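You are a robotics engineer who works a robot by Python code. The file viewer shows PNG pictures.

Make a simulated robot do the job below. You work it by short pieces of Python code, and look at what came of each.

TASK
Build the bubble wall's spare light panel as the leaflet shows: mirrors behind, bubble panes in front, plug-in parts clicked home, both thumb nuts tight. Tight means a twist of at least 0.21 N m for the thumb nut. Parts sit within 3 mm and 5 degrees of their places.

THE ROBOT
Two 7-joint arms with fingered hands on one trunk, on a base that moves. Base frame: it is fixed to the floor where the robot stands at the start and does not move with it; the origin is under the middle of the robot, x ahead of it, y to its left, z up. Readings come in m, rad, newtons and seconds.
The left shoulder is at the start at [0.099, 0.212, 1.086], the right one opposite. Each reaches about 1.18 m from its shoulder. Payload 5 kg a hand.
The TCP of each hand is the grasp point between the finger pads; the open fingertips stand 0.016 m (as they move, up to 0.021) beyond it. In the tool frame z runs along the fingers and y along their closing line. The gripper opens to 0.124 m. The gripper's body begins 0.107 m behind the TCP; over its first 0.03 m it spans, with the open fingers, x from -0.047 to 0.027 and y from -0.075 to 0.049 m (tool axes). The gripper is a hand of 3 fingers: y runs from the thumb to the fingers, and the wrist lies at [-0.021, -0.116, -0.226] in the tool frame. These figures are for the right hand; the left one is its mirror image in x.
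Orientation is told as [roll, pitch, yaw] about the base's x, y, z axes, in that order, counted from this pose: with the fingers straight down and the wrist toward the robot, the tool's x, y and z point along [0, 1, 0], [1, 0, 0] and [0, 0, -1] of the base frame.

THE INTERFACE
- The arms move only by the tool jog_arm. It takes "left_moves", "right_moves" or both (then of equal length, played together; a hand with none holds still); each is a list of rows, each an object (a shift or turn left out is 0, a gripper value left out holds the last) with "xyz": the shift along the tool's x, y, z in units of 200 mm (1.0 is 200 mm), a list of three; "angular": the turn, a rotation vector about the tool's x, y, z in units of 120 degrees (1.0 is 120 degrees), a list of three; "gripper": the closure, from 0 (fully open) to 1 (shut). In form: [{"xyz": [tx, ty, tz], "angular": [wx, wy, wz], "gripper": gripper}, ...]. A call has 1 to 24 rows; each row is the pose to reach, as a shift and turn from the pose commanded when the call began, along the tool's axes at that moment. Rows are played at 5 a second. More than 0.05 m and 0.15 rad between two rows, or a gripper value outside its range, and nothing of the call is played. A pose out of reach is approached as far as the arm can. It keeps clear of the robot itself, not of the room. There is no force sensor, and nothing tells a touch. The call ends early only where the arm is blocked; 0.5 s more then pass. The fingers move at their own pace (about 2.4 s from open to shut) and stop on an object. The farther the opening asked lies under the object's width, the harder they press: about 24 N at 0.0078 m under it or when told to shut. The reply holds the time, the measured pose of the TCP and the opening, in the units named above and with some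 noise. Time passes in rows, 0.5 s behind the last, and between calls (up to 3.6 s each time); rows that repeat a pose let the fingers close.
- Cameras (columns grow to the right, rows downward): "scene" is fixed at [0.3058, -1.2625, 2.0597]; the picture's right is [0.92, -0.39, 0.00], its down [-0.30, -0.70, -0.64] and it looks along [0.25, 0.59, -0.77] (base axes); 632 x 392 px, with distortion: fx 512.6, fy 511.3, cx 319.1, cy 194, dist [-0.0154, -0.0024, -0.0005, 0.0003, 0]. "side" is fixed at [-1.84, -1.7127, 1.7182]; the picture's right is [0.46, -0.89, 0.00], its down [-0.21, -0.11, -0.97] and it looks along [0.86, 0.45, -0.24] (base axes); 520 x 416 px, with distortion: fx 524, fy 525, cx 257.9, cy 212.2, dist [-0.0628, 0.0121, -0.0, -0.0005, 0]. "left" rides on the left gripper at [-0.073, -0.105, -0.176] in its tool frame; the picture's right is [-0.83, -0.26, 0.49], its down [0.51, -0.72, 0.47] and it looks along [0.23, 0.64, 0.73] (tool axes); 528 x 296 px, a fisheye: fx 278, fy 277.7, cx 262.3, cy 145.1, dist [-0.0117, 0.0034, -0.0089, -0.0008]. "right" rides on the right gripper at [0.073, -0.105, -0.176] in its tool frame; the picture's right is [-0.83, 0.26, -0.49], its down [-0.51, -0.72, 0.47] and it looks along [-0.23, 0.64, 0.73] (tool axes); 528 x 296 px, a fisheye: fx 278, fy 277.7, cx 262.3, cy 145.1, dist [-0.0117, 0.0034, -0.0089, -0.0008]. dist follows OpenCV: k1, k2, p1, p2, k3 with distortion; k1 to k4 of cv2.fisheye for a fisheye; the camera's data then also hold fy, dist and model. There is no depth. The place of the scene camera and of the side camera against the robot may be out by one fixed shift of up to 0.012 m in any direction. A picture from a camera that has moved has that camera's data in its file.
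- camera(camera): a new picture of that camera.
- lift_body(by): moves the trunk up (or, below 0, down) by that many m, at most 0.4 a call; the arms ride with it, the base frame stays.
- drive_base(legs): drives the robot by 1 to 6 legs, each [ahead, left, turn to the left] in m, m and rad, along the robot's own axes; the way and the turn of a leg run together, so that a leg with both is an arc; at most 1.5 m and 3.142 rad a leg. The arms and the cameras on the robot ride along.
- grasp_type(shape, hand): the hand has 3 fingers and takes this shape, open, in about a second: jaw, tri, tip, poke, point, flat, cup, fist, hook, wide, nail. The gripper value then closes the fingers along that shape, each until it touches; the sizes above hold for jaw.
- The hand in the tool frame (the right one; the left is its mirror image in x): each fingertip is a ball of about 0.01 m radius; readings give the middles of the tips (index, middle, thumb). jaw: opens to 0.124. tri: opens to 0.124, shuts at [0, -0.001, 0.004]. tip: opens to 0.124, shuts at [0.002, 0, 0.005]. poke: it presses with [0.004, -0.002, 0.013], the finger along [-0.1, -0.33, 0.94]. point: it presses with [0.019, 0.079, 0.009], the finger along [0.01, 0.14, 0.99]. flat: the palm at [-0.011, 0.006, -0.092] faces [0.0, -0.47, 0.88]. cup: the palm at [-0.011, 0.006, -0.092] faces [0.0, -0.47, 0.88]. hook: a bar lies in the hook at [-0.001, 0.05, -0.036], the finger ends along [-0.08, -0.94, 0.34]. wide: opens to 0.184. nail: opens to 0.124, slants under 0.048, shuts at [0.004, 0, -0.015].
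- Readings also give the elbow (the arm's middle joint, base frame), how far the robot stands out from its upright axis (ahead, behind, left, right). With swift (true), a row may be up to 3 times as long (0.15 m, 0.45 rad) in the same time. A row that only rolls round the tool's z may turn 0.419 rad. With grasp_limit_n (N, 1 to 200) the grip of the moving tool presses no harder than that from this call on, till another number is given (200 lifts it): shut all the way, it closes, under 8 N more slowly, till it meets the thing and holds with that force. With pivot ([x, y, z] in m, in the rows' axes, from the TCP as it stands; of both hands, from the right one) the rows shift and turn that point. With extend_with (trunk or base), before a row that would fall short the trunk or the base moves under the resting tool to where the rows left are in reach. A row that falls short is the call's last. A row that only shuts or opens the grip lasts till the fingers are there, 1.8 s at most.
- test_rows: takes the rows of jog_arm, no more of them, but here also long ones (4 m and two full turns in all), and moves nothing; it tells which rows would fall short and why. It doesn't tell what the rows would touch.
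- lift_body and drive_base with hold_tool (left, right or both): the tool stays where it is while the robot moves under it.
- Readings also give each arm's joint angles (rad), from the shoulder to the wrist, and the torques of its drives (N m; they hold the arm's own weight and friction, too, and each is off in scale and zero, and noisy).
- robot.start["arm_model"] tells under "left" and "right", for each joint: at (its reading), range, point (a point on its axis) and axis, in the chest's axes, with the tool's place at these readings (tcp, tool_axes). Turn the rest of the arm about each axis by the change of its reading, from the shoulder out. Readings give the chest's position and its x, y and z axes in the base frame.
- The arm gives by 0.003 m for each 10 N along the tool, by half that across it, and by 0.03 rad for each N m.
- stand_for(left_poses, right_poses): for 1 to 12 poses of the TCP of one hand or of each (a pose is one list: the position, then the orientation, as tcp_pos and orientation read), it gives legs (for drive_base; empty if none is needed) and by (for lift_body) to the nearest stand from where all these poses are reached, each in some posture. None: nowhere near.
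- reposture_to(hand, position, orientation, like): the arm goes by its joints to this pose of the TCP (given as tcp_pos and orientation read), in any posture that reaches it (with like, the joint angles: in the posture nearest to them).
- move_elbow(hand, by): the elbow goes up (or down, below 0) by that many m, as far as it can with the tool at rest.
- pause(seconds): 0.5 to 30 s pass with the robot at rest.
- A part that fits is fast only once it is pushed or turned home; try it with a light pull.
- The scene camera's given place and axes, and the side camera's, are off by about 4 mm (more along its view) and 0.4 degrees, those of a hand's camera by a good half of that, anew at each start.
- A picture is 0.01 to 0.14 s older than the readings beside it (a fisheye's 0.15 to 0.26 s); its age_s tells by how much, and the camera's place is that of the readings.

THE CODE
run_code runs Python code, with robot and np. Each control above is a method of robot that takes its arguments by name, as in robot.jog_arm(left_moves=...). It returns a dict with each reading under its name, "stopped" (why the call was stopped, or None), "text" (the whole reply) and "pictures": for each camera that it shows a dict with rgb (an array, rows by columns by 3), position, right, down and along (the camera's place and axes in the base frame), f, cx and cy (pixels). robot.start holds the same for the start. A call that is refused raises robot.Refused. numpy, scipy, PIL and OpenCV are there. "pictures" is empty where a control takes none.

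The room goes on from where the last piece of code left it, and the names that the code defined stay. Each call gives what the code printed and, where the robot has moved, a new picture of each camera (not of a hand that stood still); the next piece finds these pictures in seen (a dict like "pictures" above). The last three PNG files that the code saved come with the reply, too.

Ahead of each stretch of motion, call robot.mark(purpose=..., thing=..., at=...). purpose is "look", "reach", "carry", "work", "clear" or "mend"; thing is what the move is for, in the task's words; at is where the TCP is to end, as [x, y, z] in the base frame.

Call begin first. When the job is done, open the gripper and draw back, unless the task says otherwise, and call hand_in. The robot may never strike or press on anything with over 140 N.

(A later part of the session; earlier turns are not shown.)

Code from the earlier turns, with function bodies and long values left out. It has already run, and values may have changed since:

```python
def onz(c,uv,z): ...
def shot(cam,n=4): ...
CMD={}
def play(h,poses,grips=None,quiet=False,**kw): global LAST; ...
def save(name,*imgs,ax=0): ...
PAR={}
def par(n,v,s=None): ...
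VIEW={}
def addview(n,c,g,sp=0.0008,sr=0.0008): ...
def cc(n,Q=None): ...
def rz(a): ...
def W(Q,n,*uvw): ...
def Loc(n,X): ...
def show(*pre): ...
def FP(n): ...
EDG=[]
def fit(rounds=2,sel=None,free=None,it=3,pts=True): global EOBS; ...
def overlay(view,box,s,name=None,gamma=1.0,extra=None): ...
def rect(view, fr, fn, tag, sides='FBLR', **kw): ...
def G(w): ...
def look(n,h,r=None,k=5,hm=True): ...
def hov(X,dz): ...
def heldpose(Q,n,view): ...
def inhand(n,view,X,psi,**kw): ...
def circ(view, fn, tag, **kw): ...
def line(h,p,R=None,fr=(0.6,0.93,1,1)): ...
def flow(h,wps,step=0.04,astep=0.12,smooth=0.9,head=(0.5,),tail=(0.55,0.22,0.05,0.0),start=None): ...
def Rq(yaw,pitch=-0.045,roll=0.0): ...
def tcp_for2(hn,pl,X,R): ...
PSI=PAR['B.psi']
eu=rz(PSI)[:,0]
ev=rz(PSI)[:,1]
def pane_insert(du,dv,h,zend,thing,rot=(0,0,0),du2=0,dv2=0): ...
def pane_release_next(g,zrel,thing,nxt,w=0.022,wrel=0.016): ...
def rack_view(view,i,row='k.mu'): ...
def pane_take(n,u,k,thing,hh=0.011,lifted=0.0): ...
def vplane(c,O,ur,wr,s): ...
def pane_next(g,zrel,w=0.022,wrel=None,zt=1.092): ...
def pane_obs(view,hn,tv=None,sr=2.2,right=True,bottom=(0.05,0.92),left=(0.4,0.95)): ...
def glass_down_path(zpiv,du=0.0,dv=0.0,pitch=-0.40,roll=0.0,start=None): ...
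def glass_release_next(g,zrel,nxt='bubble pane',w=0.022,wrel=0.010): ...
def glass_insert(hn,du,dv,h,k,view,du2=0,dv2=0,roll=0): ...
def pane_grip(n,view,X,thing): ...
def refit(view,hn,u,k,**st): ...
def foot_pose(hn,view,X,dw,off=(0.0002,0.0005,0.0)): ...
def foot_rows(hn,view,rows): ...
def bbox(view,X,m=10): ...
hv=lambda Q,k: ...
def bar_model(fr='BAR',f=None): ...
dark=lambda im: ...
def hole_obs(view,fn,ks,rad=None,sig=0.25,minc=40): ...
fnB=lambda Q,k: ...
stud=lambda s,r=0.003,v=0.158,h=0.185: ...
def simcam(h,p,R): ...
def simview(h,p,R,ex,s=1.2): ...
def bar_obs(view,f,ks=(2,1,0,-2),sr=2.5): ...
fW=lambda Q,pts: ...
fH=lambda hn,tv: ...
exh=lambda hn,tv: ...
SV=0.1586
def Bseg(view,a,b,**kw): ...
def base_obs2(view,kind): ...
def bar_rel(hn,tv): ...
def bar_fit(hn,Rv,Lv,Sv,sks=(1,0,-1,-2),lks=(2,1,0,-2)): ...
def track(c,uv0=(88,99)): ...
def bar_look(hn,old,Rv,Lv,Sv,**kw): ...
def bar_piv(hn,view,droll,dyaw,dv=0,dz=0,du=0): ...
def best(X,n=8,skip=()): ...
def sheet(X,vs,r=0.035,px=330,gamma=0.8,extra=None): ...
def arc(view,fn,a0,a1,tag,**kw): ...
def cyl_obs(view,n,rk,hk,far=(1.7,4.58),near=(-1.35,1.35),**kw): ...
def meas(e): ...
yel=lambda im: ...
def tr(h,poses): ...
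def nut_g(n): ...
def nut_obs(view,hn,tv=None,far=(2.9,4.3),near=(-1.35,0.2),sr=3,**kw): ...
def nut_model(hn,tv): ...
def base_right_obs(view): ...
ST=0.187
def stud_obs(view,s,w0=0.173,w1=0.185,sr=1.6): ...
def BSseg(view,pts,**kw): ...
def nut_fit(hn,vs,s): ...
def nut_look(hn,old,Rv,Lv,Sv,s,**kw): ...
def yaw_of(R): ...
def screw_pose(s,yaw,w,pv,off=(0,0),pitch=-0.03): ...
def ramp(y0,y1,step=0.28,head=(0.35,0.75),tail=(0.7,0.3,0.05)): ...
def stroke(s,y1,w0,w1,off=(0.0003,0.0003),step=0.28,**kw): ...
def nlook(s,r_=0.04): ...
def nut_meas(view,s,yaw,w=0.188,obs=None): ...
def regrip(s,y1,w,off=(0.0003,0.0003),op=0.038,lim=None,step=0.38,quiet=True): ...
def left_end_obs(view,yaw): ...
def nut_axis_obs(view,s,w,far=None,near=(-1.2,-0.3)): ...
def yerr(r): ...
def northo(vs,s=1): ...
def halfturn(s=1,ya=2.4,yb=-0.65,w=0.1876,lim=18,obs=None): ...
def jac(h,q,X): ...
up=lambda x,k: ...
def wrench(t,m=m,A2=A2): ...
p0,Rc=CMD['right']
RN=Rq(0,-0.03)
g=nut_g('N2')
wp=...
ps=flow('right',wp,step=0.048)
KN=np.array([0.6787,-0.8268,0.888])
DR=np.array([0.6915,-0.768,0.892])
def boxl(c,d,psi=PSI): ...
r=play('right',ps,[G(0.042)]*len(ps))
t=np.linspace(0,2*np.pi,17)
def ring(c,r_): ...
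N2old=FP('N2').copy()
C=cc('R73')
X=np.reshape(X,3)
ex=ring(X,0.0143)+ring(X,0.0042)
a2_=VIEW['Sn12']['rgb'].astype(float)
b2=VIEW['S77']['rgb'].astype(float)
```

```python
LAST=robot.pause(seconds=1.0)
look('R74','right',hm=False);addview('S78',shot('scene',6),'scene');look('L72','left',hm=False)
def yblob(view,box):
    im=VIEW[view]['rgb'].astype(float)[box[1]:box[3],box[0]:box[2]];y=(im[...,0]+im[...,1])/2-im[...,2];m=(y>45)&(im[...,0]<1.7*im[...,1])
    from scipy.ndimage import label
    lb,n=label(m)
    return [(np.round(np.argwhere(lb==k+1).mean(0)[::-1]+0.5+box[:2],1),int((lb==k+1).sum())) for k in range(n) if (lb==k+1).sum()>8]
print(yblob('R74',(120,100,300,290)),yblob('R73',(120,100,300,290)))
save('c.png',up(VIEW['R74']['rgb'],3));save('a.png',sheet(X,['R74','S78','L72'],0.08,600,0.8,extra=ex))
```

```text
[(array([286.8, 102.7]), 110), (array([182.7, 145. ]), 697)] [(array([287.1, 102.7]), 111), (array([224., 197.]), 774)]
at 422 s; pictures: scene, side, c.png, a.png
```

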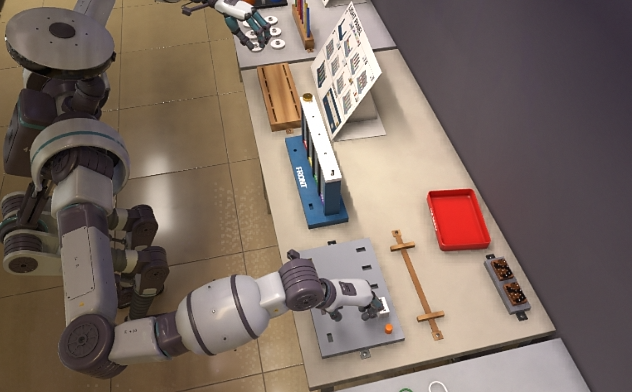

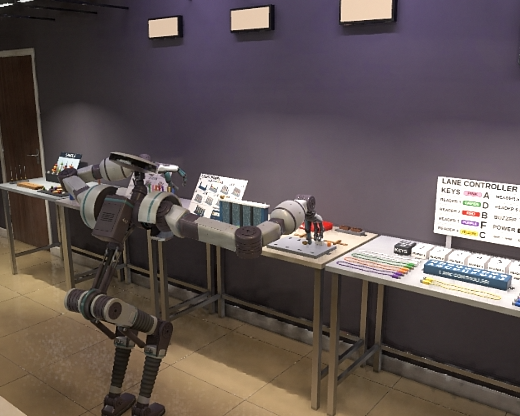

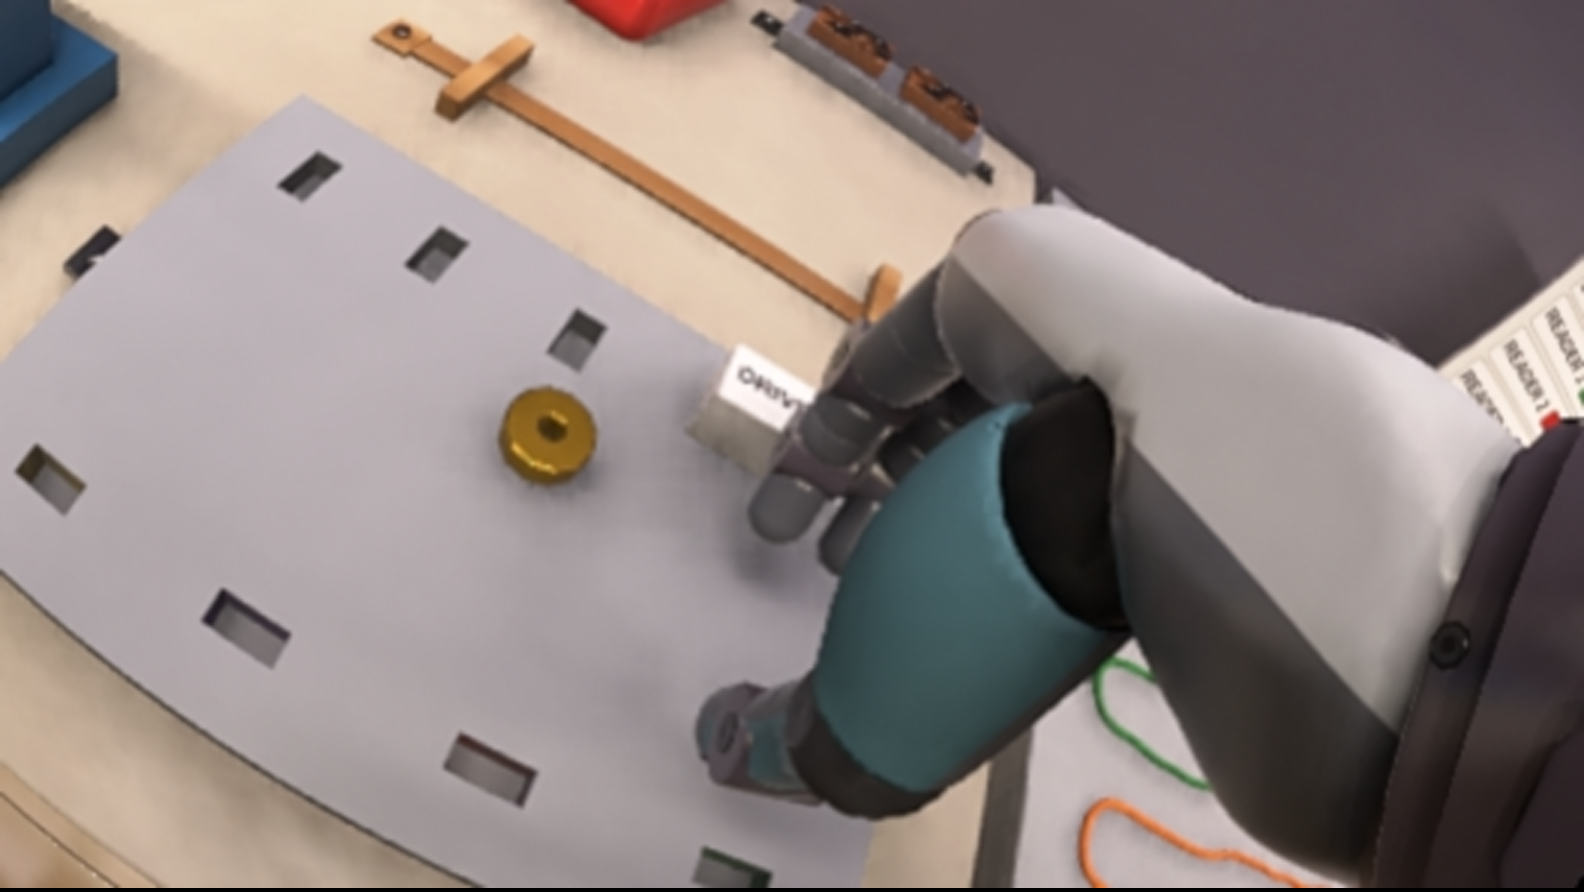

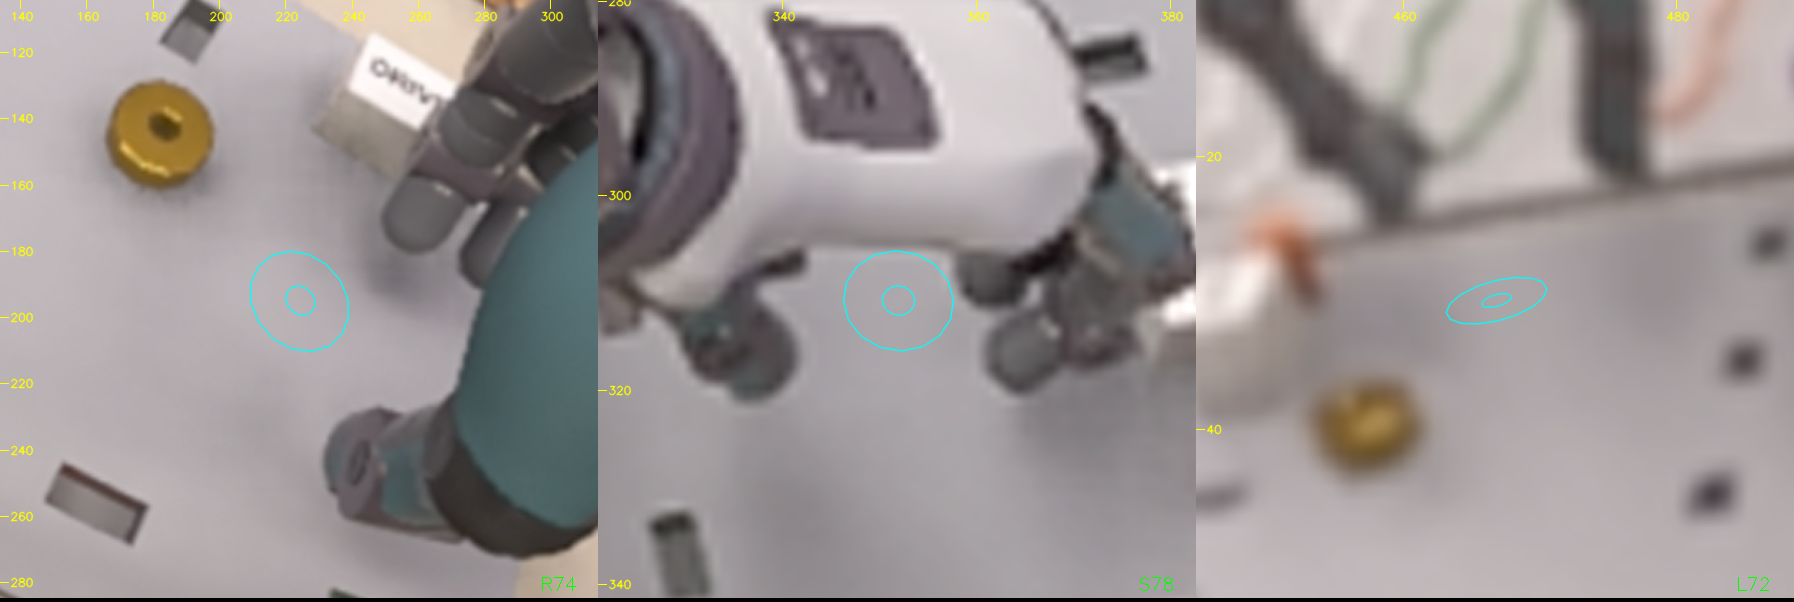

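```python
X=np.reshape(onz(cc('R74'),np.array([[183.5,142.0]]),0.8805),3)
for k in range(3): par(f'N3.{k}',X[k],0.003 if k<2 else 0.0003)
cyl_obs('R74','N3','nt.r','nt.h',chan=yel,sr=2.5)
circ('R74',lambda Q:(np.array([Q[f'N3.{k}'] for k in range(3)]),Q['nt.b']),'cyl',sr=1.8);EDG[-1].update(polys=[])
fit(3,sel=lambda e:e['view']=='R74',free=lambda k:k.startswith('N3.'));show('N3')
print(Loc('B',FP('N3')),Loc('B',DR),np.linalg.norm(FP('N3')-N2old))
ex=ring(FP('N3'),0.0143)+ring(FP('N3'),0.0042)
save('a.png',sheet(FP('N3'),['R74','L72'],0.04,700,0.8,extra=ex))
print([ (e['view'],e['tag']) for e in EDG if e['view'] in('R69','R68','R67')][:40])
```

```text
{'R74': (32, 0.18)}
N3.0=654.5(0.3)  N3.1=-701.1(0.2)  N3.2=880.5(0.3)
[ 0.0019 -0.4263  0.0073] [ 0.0502 -0.4856  0.0189] 0.08801855031761016
[('R67', 'bs'), ('R67', 'bs'), ('R67', 'bs'), ('R67', 'bs'), ('R67', 'bs'), ('R67', 'cyl'), ('R67', 'cyl')]
at 422 s; pictures: a.png
```

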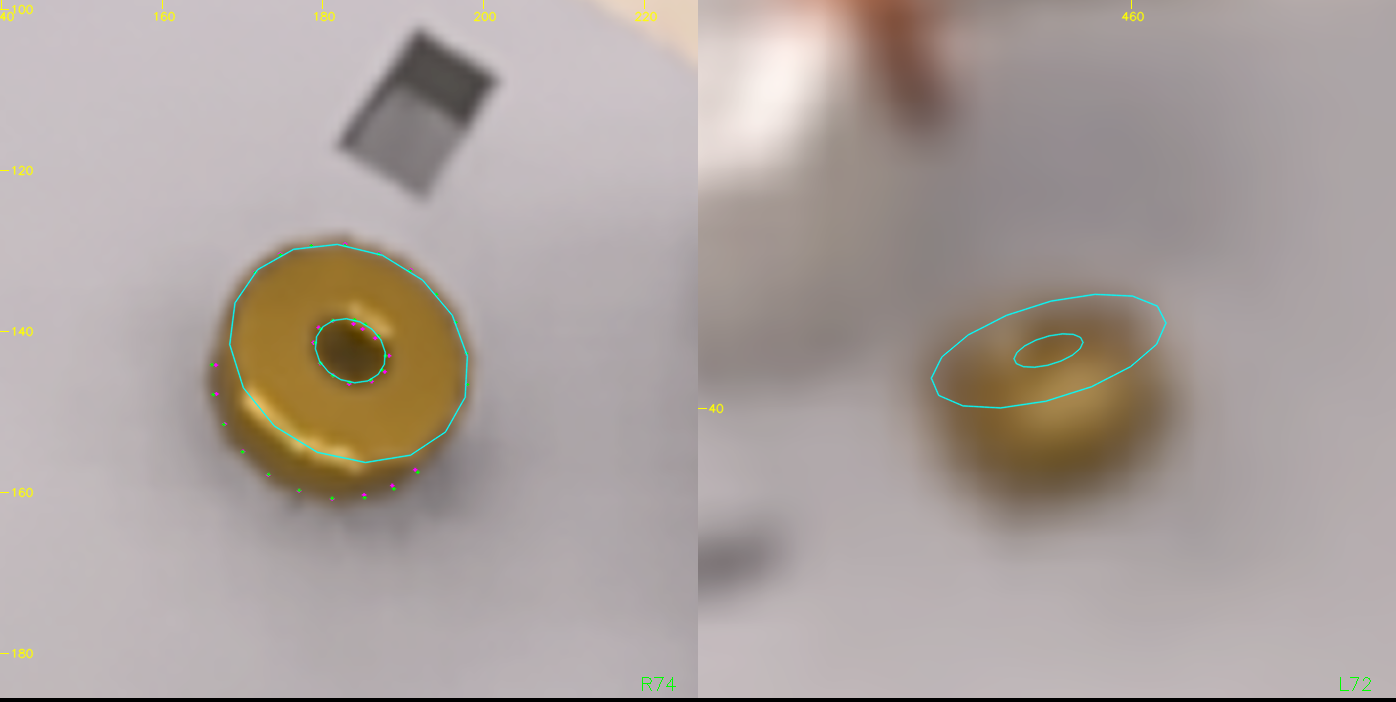

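```python
g=nut_g('N3');g[2]=0.8843
p0,Rc=CMD['right']
ps=flow('right',[((p0+hov(g,0.032))/2+[0,0,0.008],RN),(hov(g,0.022),RN)],step=0.035);print(len(ps),tr('right',ps))
robot.mark(purpose='reach',thing='second thumb nut',at=[float(x) for x in ps[-1][0]])
r=play('right',ps)
look('R75','right',hm=False);addview('S79',shot('scene',6),'scene');look('L73','left',hm=False)
ex=ring(FP('N3'),0.0143)+ring(FP('N3'),0.0042)
save('a.png',sheet(FP('N3'),['R75','S79','L73'],0.045,600,0.8,extra=ex))
```

```text
7 every row is in reach
right t 423.0 stop None pos [ 0.6552 -0.6971  0.9068] err mm [1.1 0.3 0.5] rot err [-0.003 -0.004 -0.002] open 0.0441
   q [-0.333, 1.464, 1.093, 1.733, 1.351, -1.054, 0.283] tq [16.27, 15.62, 17.46, 3.08, -0.24, 1.66, -0.08]
at 423 s; pictures: scene, right, side, a.png
```

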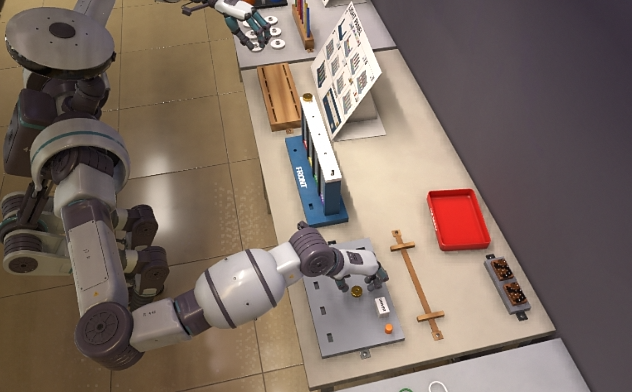

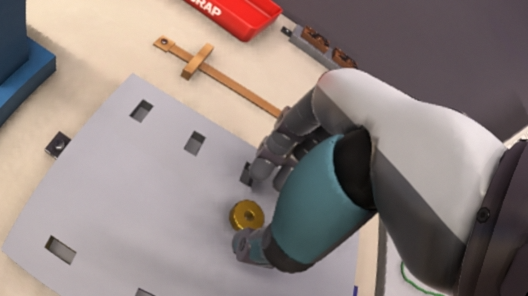

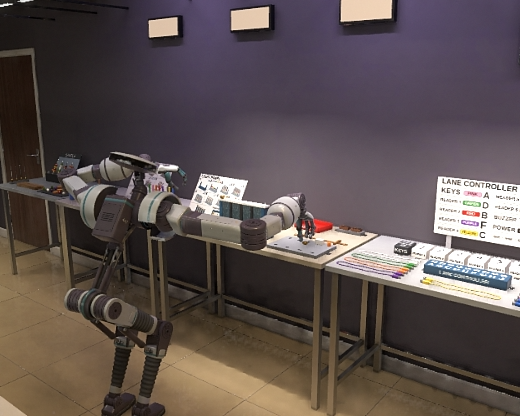

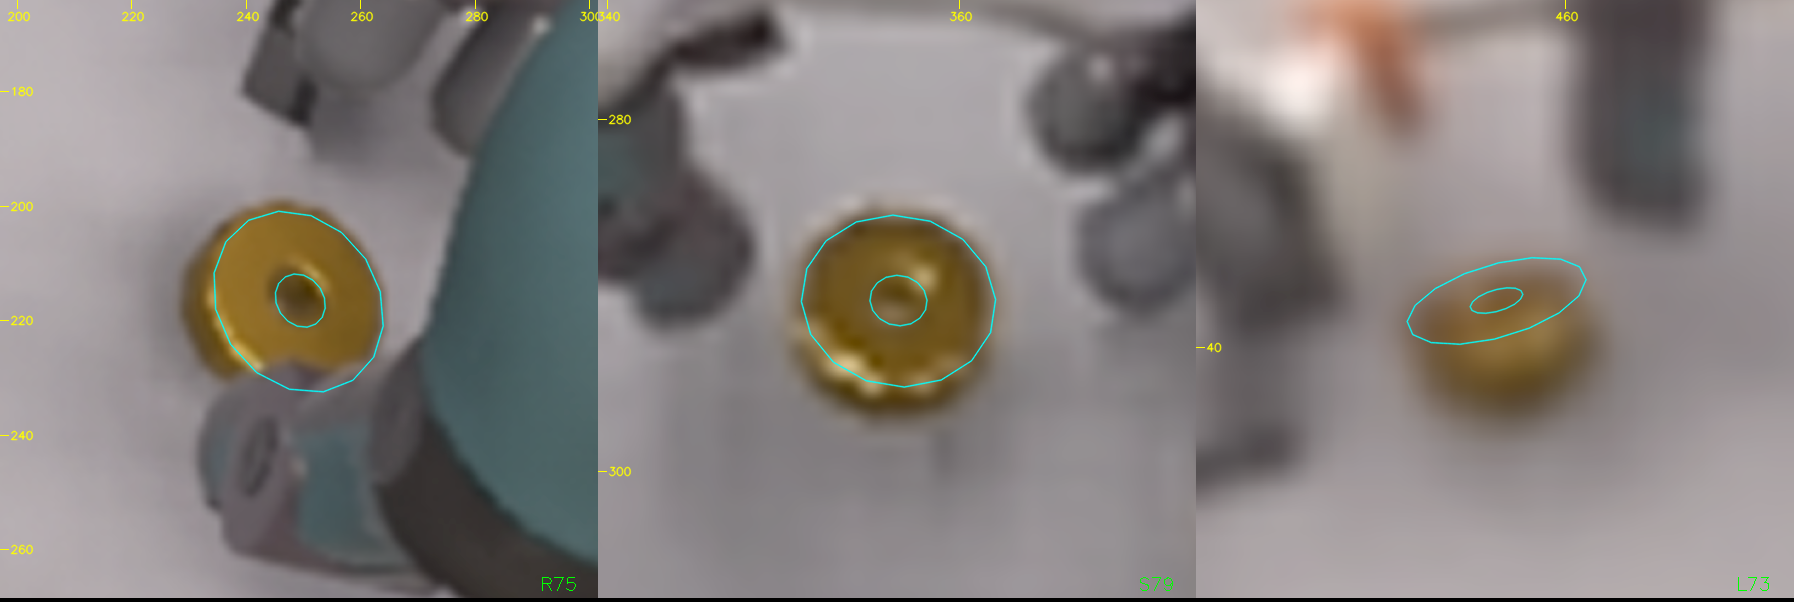

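```python
g2=g+0.0003*ev;g2[2]=0.8841
robot.mark(purpose='reach',thing='second thumb nut',at=[float(x) for x in g2])
ps=line('right',g2,fr=(0.5,0.85,0.98,1,1,1))
r=play('right',ps,[G(0.042),G(0.040),G(0.040),G(0.040),1,1],grasp_limit_n=14);print(r['right_fingertips'])
look('R76','right',hm=False);addview('S80',shot('scene',6),'scene');look('L74','left',hm=False)
inhand('hm','R76',FP('N3'),PSI,st=0.002,sr=0.02)
save('a.png',sheet(FP('N3'),['R76','S80','L74'],0.04,600,0.8,extra=nut_model('hm','R76')));show('hm.','hn6')
```

```text
right t 425.4 stop None pos [ 0.655  -0.6973  0.8857] err mm [ 0.8 -0.2  1.6] rot err [-0.001 -0.004 -0.002] open 0.022
   q [-0.346, 1.459, 1.061, 1.738, 1.339, -1.014, 0.293] tq [14.99, 13.67, 16.03, 3.37, -0.37, 1.44, -0.06]
[[0.0083, 0.017, 0.0036], [-0.0149, 0.0203, 0.0052], [0.001, -0.0217, 0.0026]]
hm.t0=-4.4(0.0)  hm.w0=0.0(0.0)  hm.t1=0.1(0.0)  hm.w1=0.0(0.0)  hm.t2=4.5(0.0)  hm.w2=0.0(0.0)
hn6.t0=-4.1(0.0)  hn6.w0=5.4(0.0)  hn6.t1=2.9(0.0)  hn6.w1=-1.8(0.0)  hn6.t2=2.4(0.0)  hn6.w2=-0.0(0.0)
at 425 s; pictures: scene, right, side, a.png
```

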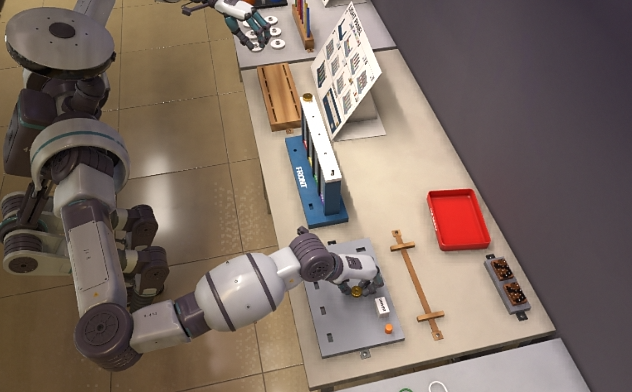

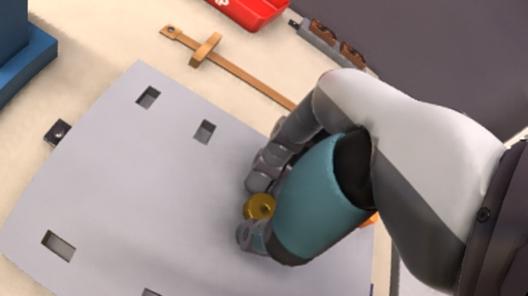

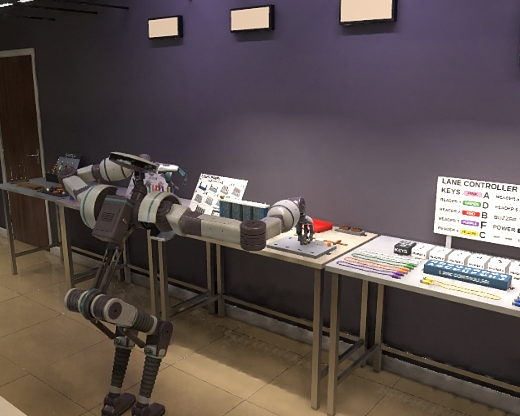

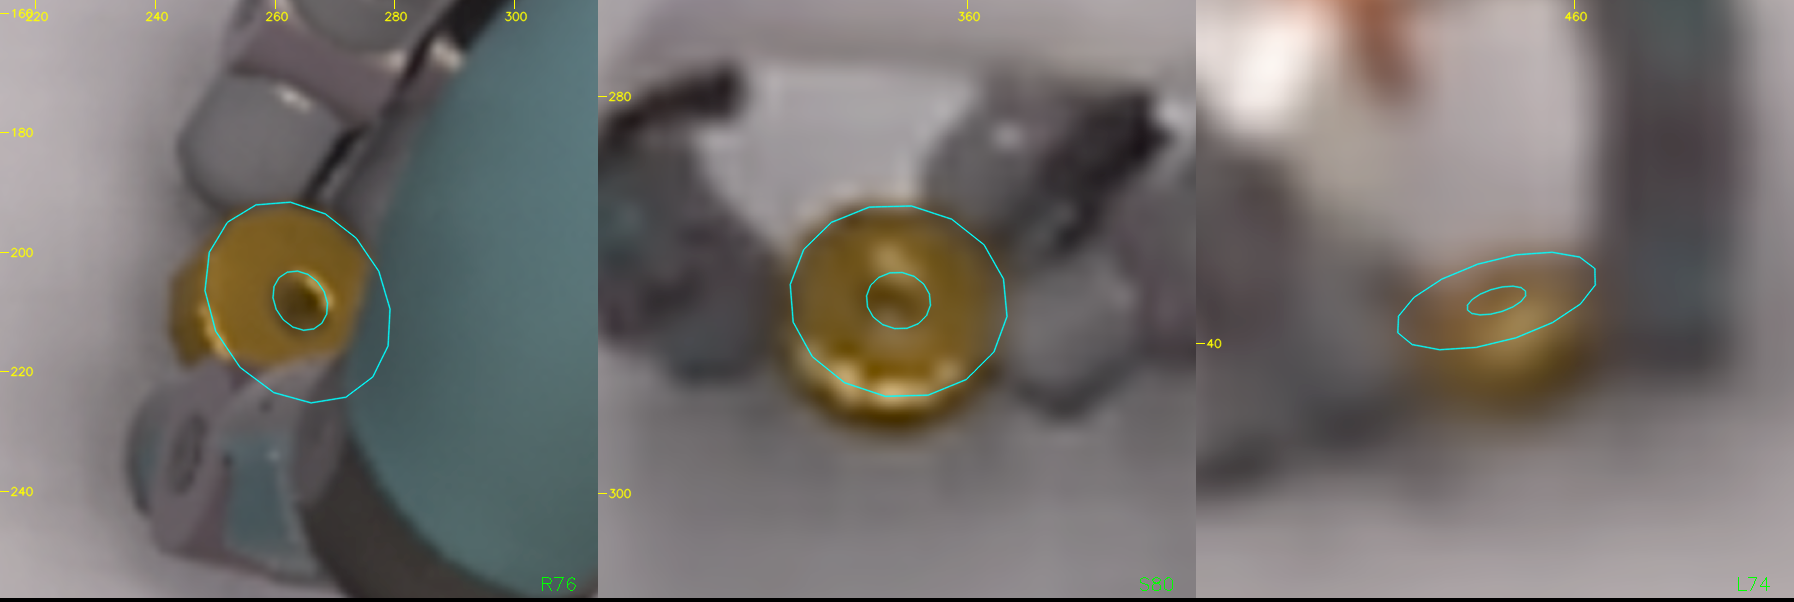

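```python
RS=Rq(0.3,-0.03)
T_=tcp_for2('hm',(0,0,-0.014),W(PAR,'B',0,-SV,ST+0.005),RS);print(Loc('B',T_))
p0,Rc=CMD['right']
wp=[(hov(p0,0.03),Rc,0.5),(W(PAR,'B',-0.005,-0.34,0.17),Rq(0.1,-0.03)),(W(PAR,'B',0,-0.26,0.24),Rq(0.22,-0.03)),(hov(T_,0.025),RS,0.8),(T_,RS,0.45)]
ps=flow('right',wp,step=0.04);print(len(ps),tr('right',ps));print(np.round([Loc('B',p) for p,R in ps],3))
robot.mark(purpose='carry',thing='second thumb nut',at=[float(x) for x in T_])
r=play('right',ps);print(r['right_fingertips'])
nut_look('hm2','hm','R77','L75','S81',-1)
save('b.png',up(VIEW['R77']['rgb'],3))
```

```text
[-0.0015 -0.1545  0.2105]
17 every row is in reach
[[ 0.001 -0.423  0.02 ]
 [ 0.001 -0.418  0.043]
 [-0.    -0.404  0.071]
 [-0.002 -0.383  0.103]
 [-0.003 -0.363  0.135]
 [-0.004 -0.34   0.165]
 [-0.003 -0.314  0.193]
 [-0.002 -0.286  0.217]
 [-0.001 -0.256  0.234]
 [-0.    -0.226  0.239]
 [-0.001 -0.196  0.237]
 [-0.001 -0.169  0.234]
 [-0.001 -0.155  0.224]
 [-0.002 -0.154  0.215]
 [-0.002 -0.154  0.211]
 [-0.002 -0.154  0.21 ]
 [-0.002 -0.154  0.21 ]]
right t 429.1 stop None pos [ 0.6992 -0.4319  1.0836] err mm [-0.2  1.1  0. ] rot err [ 0.003 -0.001 -0.001] open 0.0195
   q [-0.291, 1.785, 1.302, 1.923, 1.532, -1.258, 0.469] tq [25.47, 12.55, 14.7, -3.52, -0.59, 1.24, -0.24]
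[[0.0094, 0.0162, 0.0034], [-0.0161, 0.0201, 0.005], [0.0005, -0.0211, 0.0032]]
tool w [-0.0016 -0.1534  0.2099]
at 429 s; pictures: scene, right, side, a.png, b.png
```

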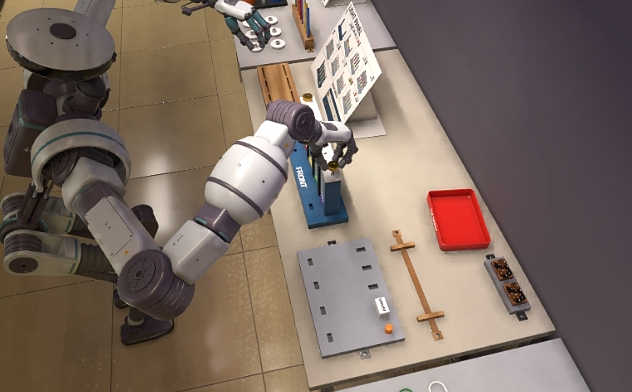

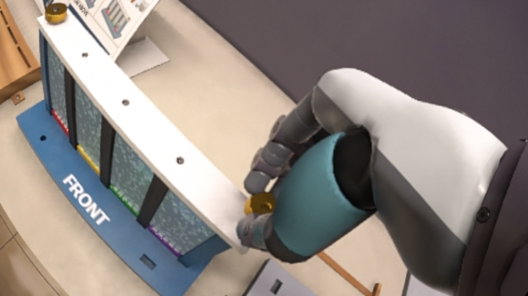

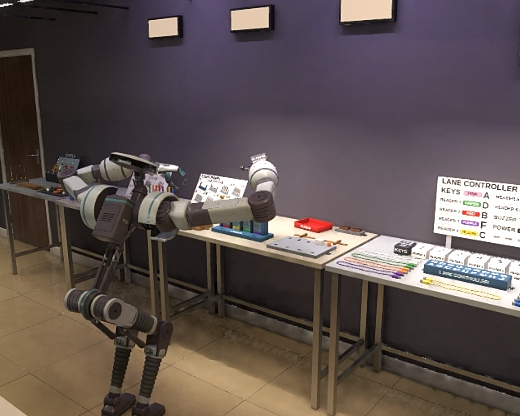

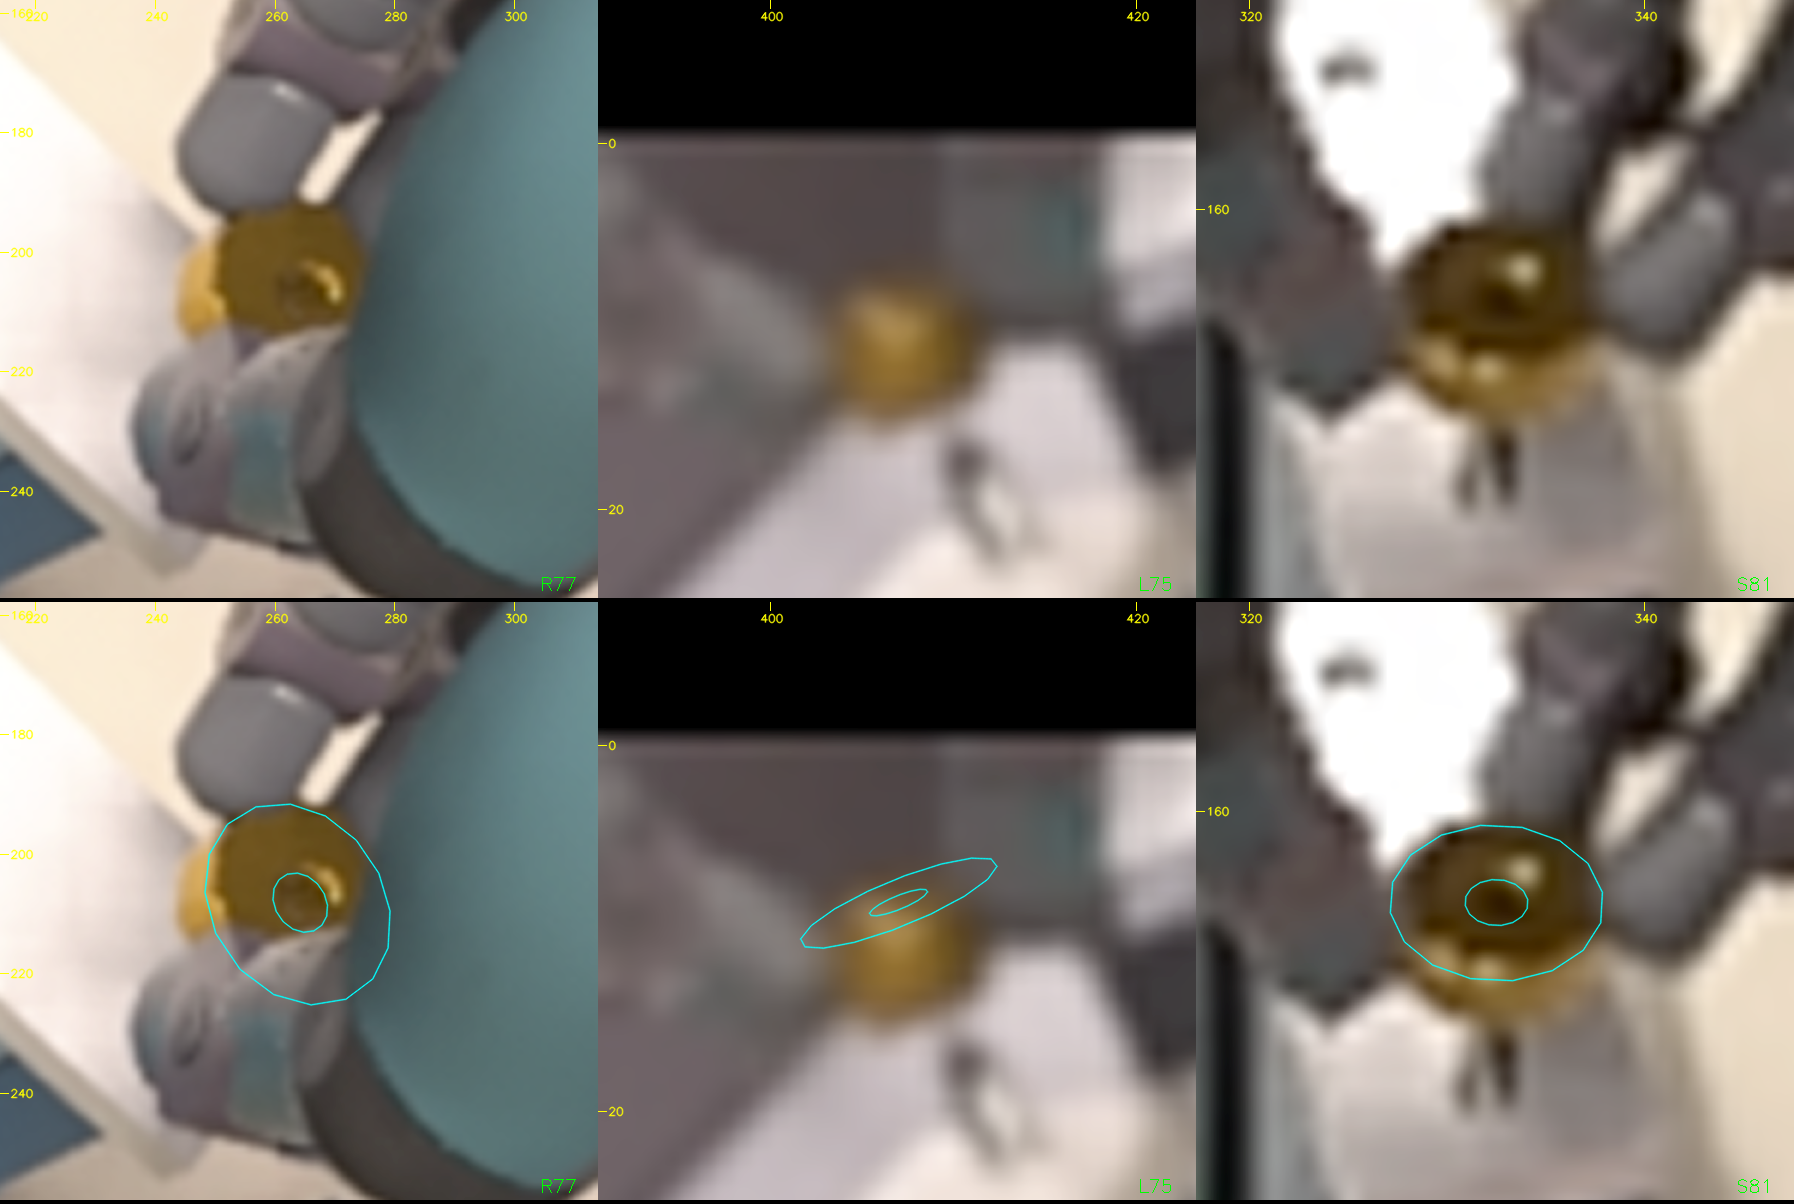

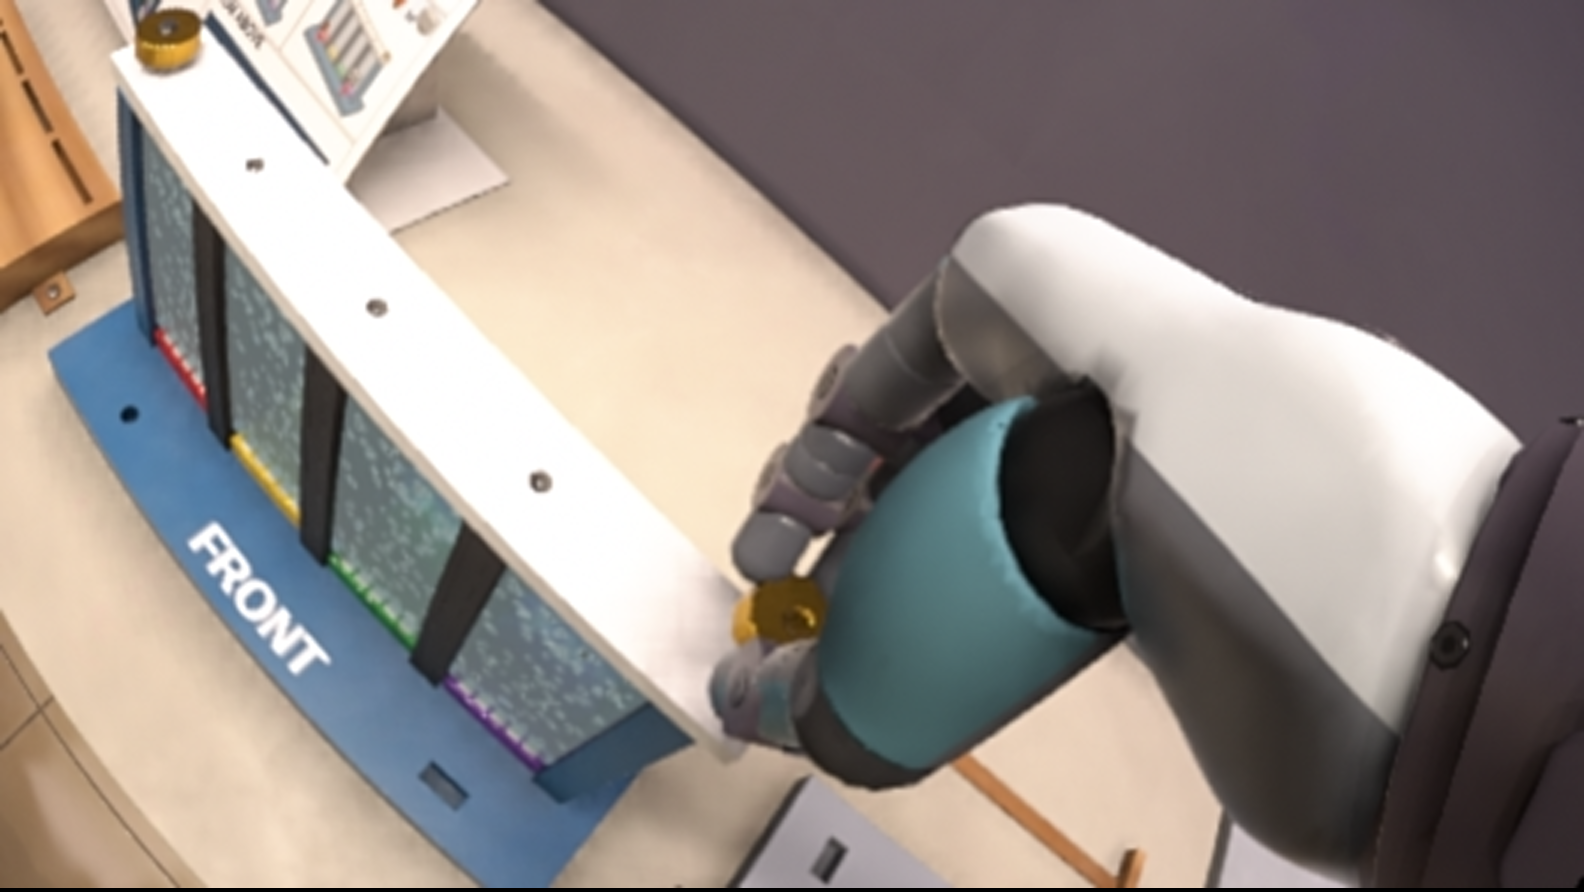

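```python
f_,l_,bk_=(lambda Q:Q['b.f']),(lambda Q:Q['b.l']),(lambda Q:Q['b.b'])
def right_end_obs(view,yaw=0.3):
    Bseg(view,lambda Q:(f_(Q),0.17,-Q['b.t']),lambda Q:(f_(Q),-0.12,-Q['b.t']),t0=0.05,t1=0.95,nmax=12,sr=2.5)
    circ(view,lambda Q:(W(Q,'B',Q['b.cu'],Q['b.kv'],0),Q['b.kr']),'sock',sr=2.5);EDG[-1].update(polys=[])
    n0=len(EDG);rect(view,'B',lambda Q:(Q['b.cu']-Q['b.su'],Q['b.cu']+Q['b.su'],Q['b.cv']-Q['b.sv'],Q['b.cv']+Q['b.sv'],0),'sock',t0=0.25,t1=0.75,sr=2.2,nmax=4)
    for e in EDG[n0:]: e['polys']=[]
    BSseg(view,[(-1,0.8,-1),(-1,-0.85,-1)],t0=0.05,t1=0.95,nmax=14,sr=2.5)
    BSseg(view,[(1,0.2,0),(1,-0.75,0)],t0=0.05,t1=0.95,nmax=10,sr=2.5)
    for k in(-1,0,1):
        circ(view,lambda Q,k=k:(W(Q,'BS',0,k*Q['b.pitch'],0),0.0031),'sock',sr=2.0,nmax=8);EDG[-1].update(polys=[])
right_end_obs('R77')
nut_obs('R77','hm2',far=None,near=(-0.75,0.45));arc('R77',lambda Q:(heldpose(Q,'hm2','R77')[0],Q['nt.r'],heldpose(Q,'hm2','R77')[1]),-1.0,0.3,'cyl',sr=3)
nut_obs('R77','hm2',far=(4.0,4.6),near=None)
stud_obs('S81',-1,0.173,0.183);nut_obs('S81','hm2','R77',far=(2.9,4.3),near=(-1.2,1.2),sr=2)
stud_obs('L75',-1);nut_obs('L75','hm2','R77',far=None,near=(-1.4,1.4),sr=2.5)
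BSseg('S81',[(-1,-1,0),(1,-1,0)],t0=0.1,t1=0.9,nmax=6)
q=nut_fit('hm2',['R77','L75','S81'],-1)
save('b.png',overlay('R77',(0,0,300,296),4))
```

```text
{'R77': (97, 0.36), 'S81': (9, 0.24), 'L75': (8, 0.77)}
hm2.t0=-5.4(0.2)  hm2.w0=1.7(24.3)  hm2.t1=0.5(0.4)  hm2.w1=7.3(23.0)  hm2.t2=4.3(0.6)  hm2.w2=-0.0(30.0)
BS.x=728.4(0.3)  BS.y=-281.4(0.3)  BS.z=1043.5(0.4)  BS.psi=-183.1(1.7)
R77.p0=-0.0(0.3)  R77.r0=0.1(0.7)  R77.p1=0.4(0.3)  R77.r1=0.2(0.7)  R77.p2=0.2(0.4)  R77.r2=0.5(0.7)
L75.p0=-0.7(0.5)  L75.r0=-0.2(0.7)  L75.p1=-0.2(0.6)  L75.r1=0.2(0.8)  L75.p2=0.1(0.5)  L75.r2=-0.9(0.7)  L75sr.r=3.3(0.4)
nut foot rel [0.4 0.7 6.8] axis [ 0.009 -0.003  1.   ] tool-cmd [ 0.1  1.6 -0.4]
at 429 s; pictures: a.png, b.png
```

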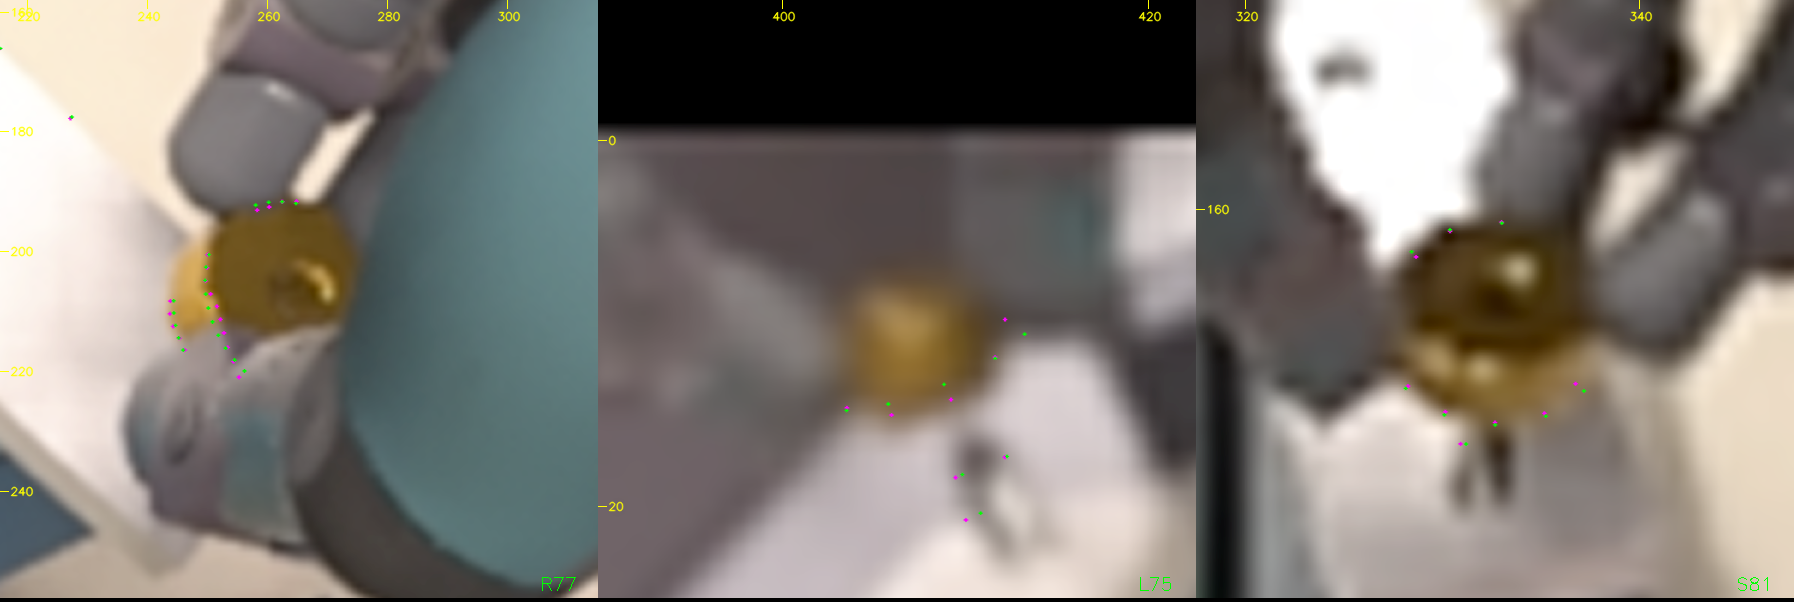

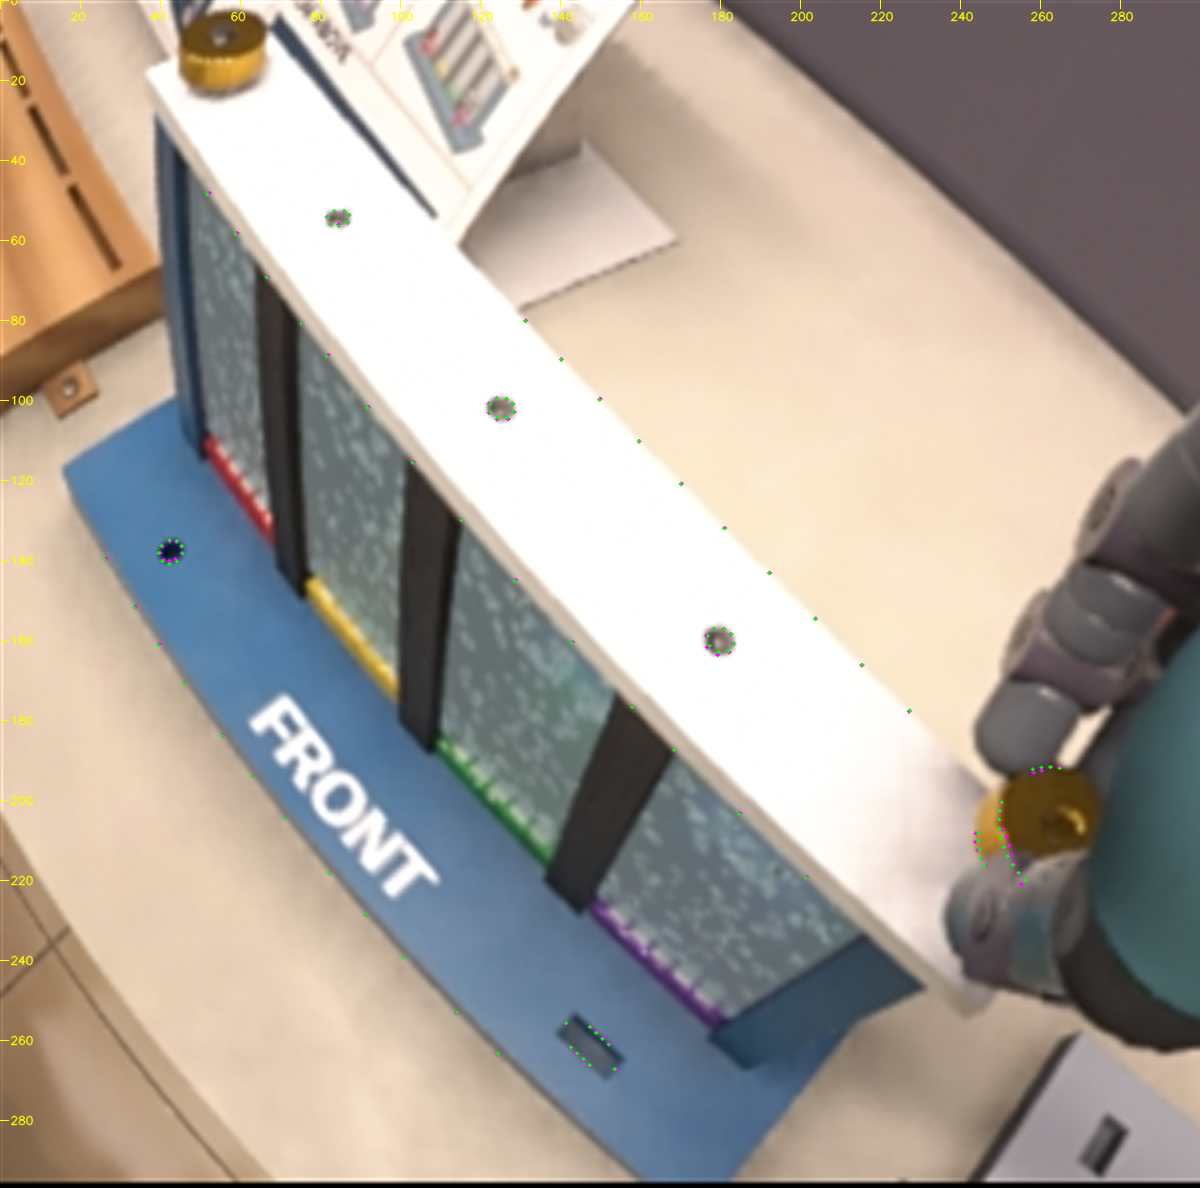

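```python
p0,Rc=CMD['right'];pc=p0-0.0005*eu-0.0007*ev
robot.mark(purpose='carry',thing='second thumb nut',at=[float(x) for x in hov(pc,-0.0172)])
r=play('right',[(hov(pc,-d),Rc) for d in(0.002,0.005,0.0075,0.0088,0.009)]);print(r['right_fingertips'])
nut_look('hm3','hm2','R78','L76','S82',-1)
```

```text
right t 430.4 stop None pos [ 0.6983 -0.4328  1.0745] err mm [-0.5  0.8 -0.1] rot err [ 0.003 -0.001 -0.001] open 0.0192
   q [-0.297, 1.777, 1.292, 1.932, 1.522, -1.244, 0.471] tq [23.28, 11.88, 15.53, -2.92, -0.87, 1.29, -0.22]
[[0.0094, 0.0162, 0.0034], [-0.0161, 0.0201, 0.005], [0.0006, -0.0212, 0.0027]]
tool w [-0.0024 -0.1545  0.2012]
at 430 s; pictures: scene, right, side, a.png
```

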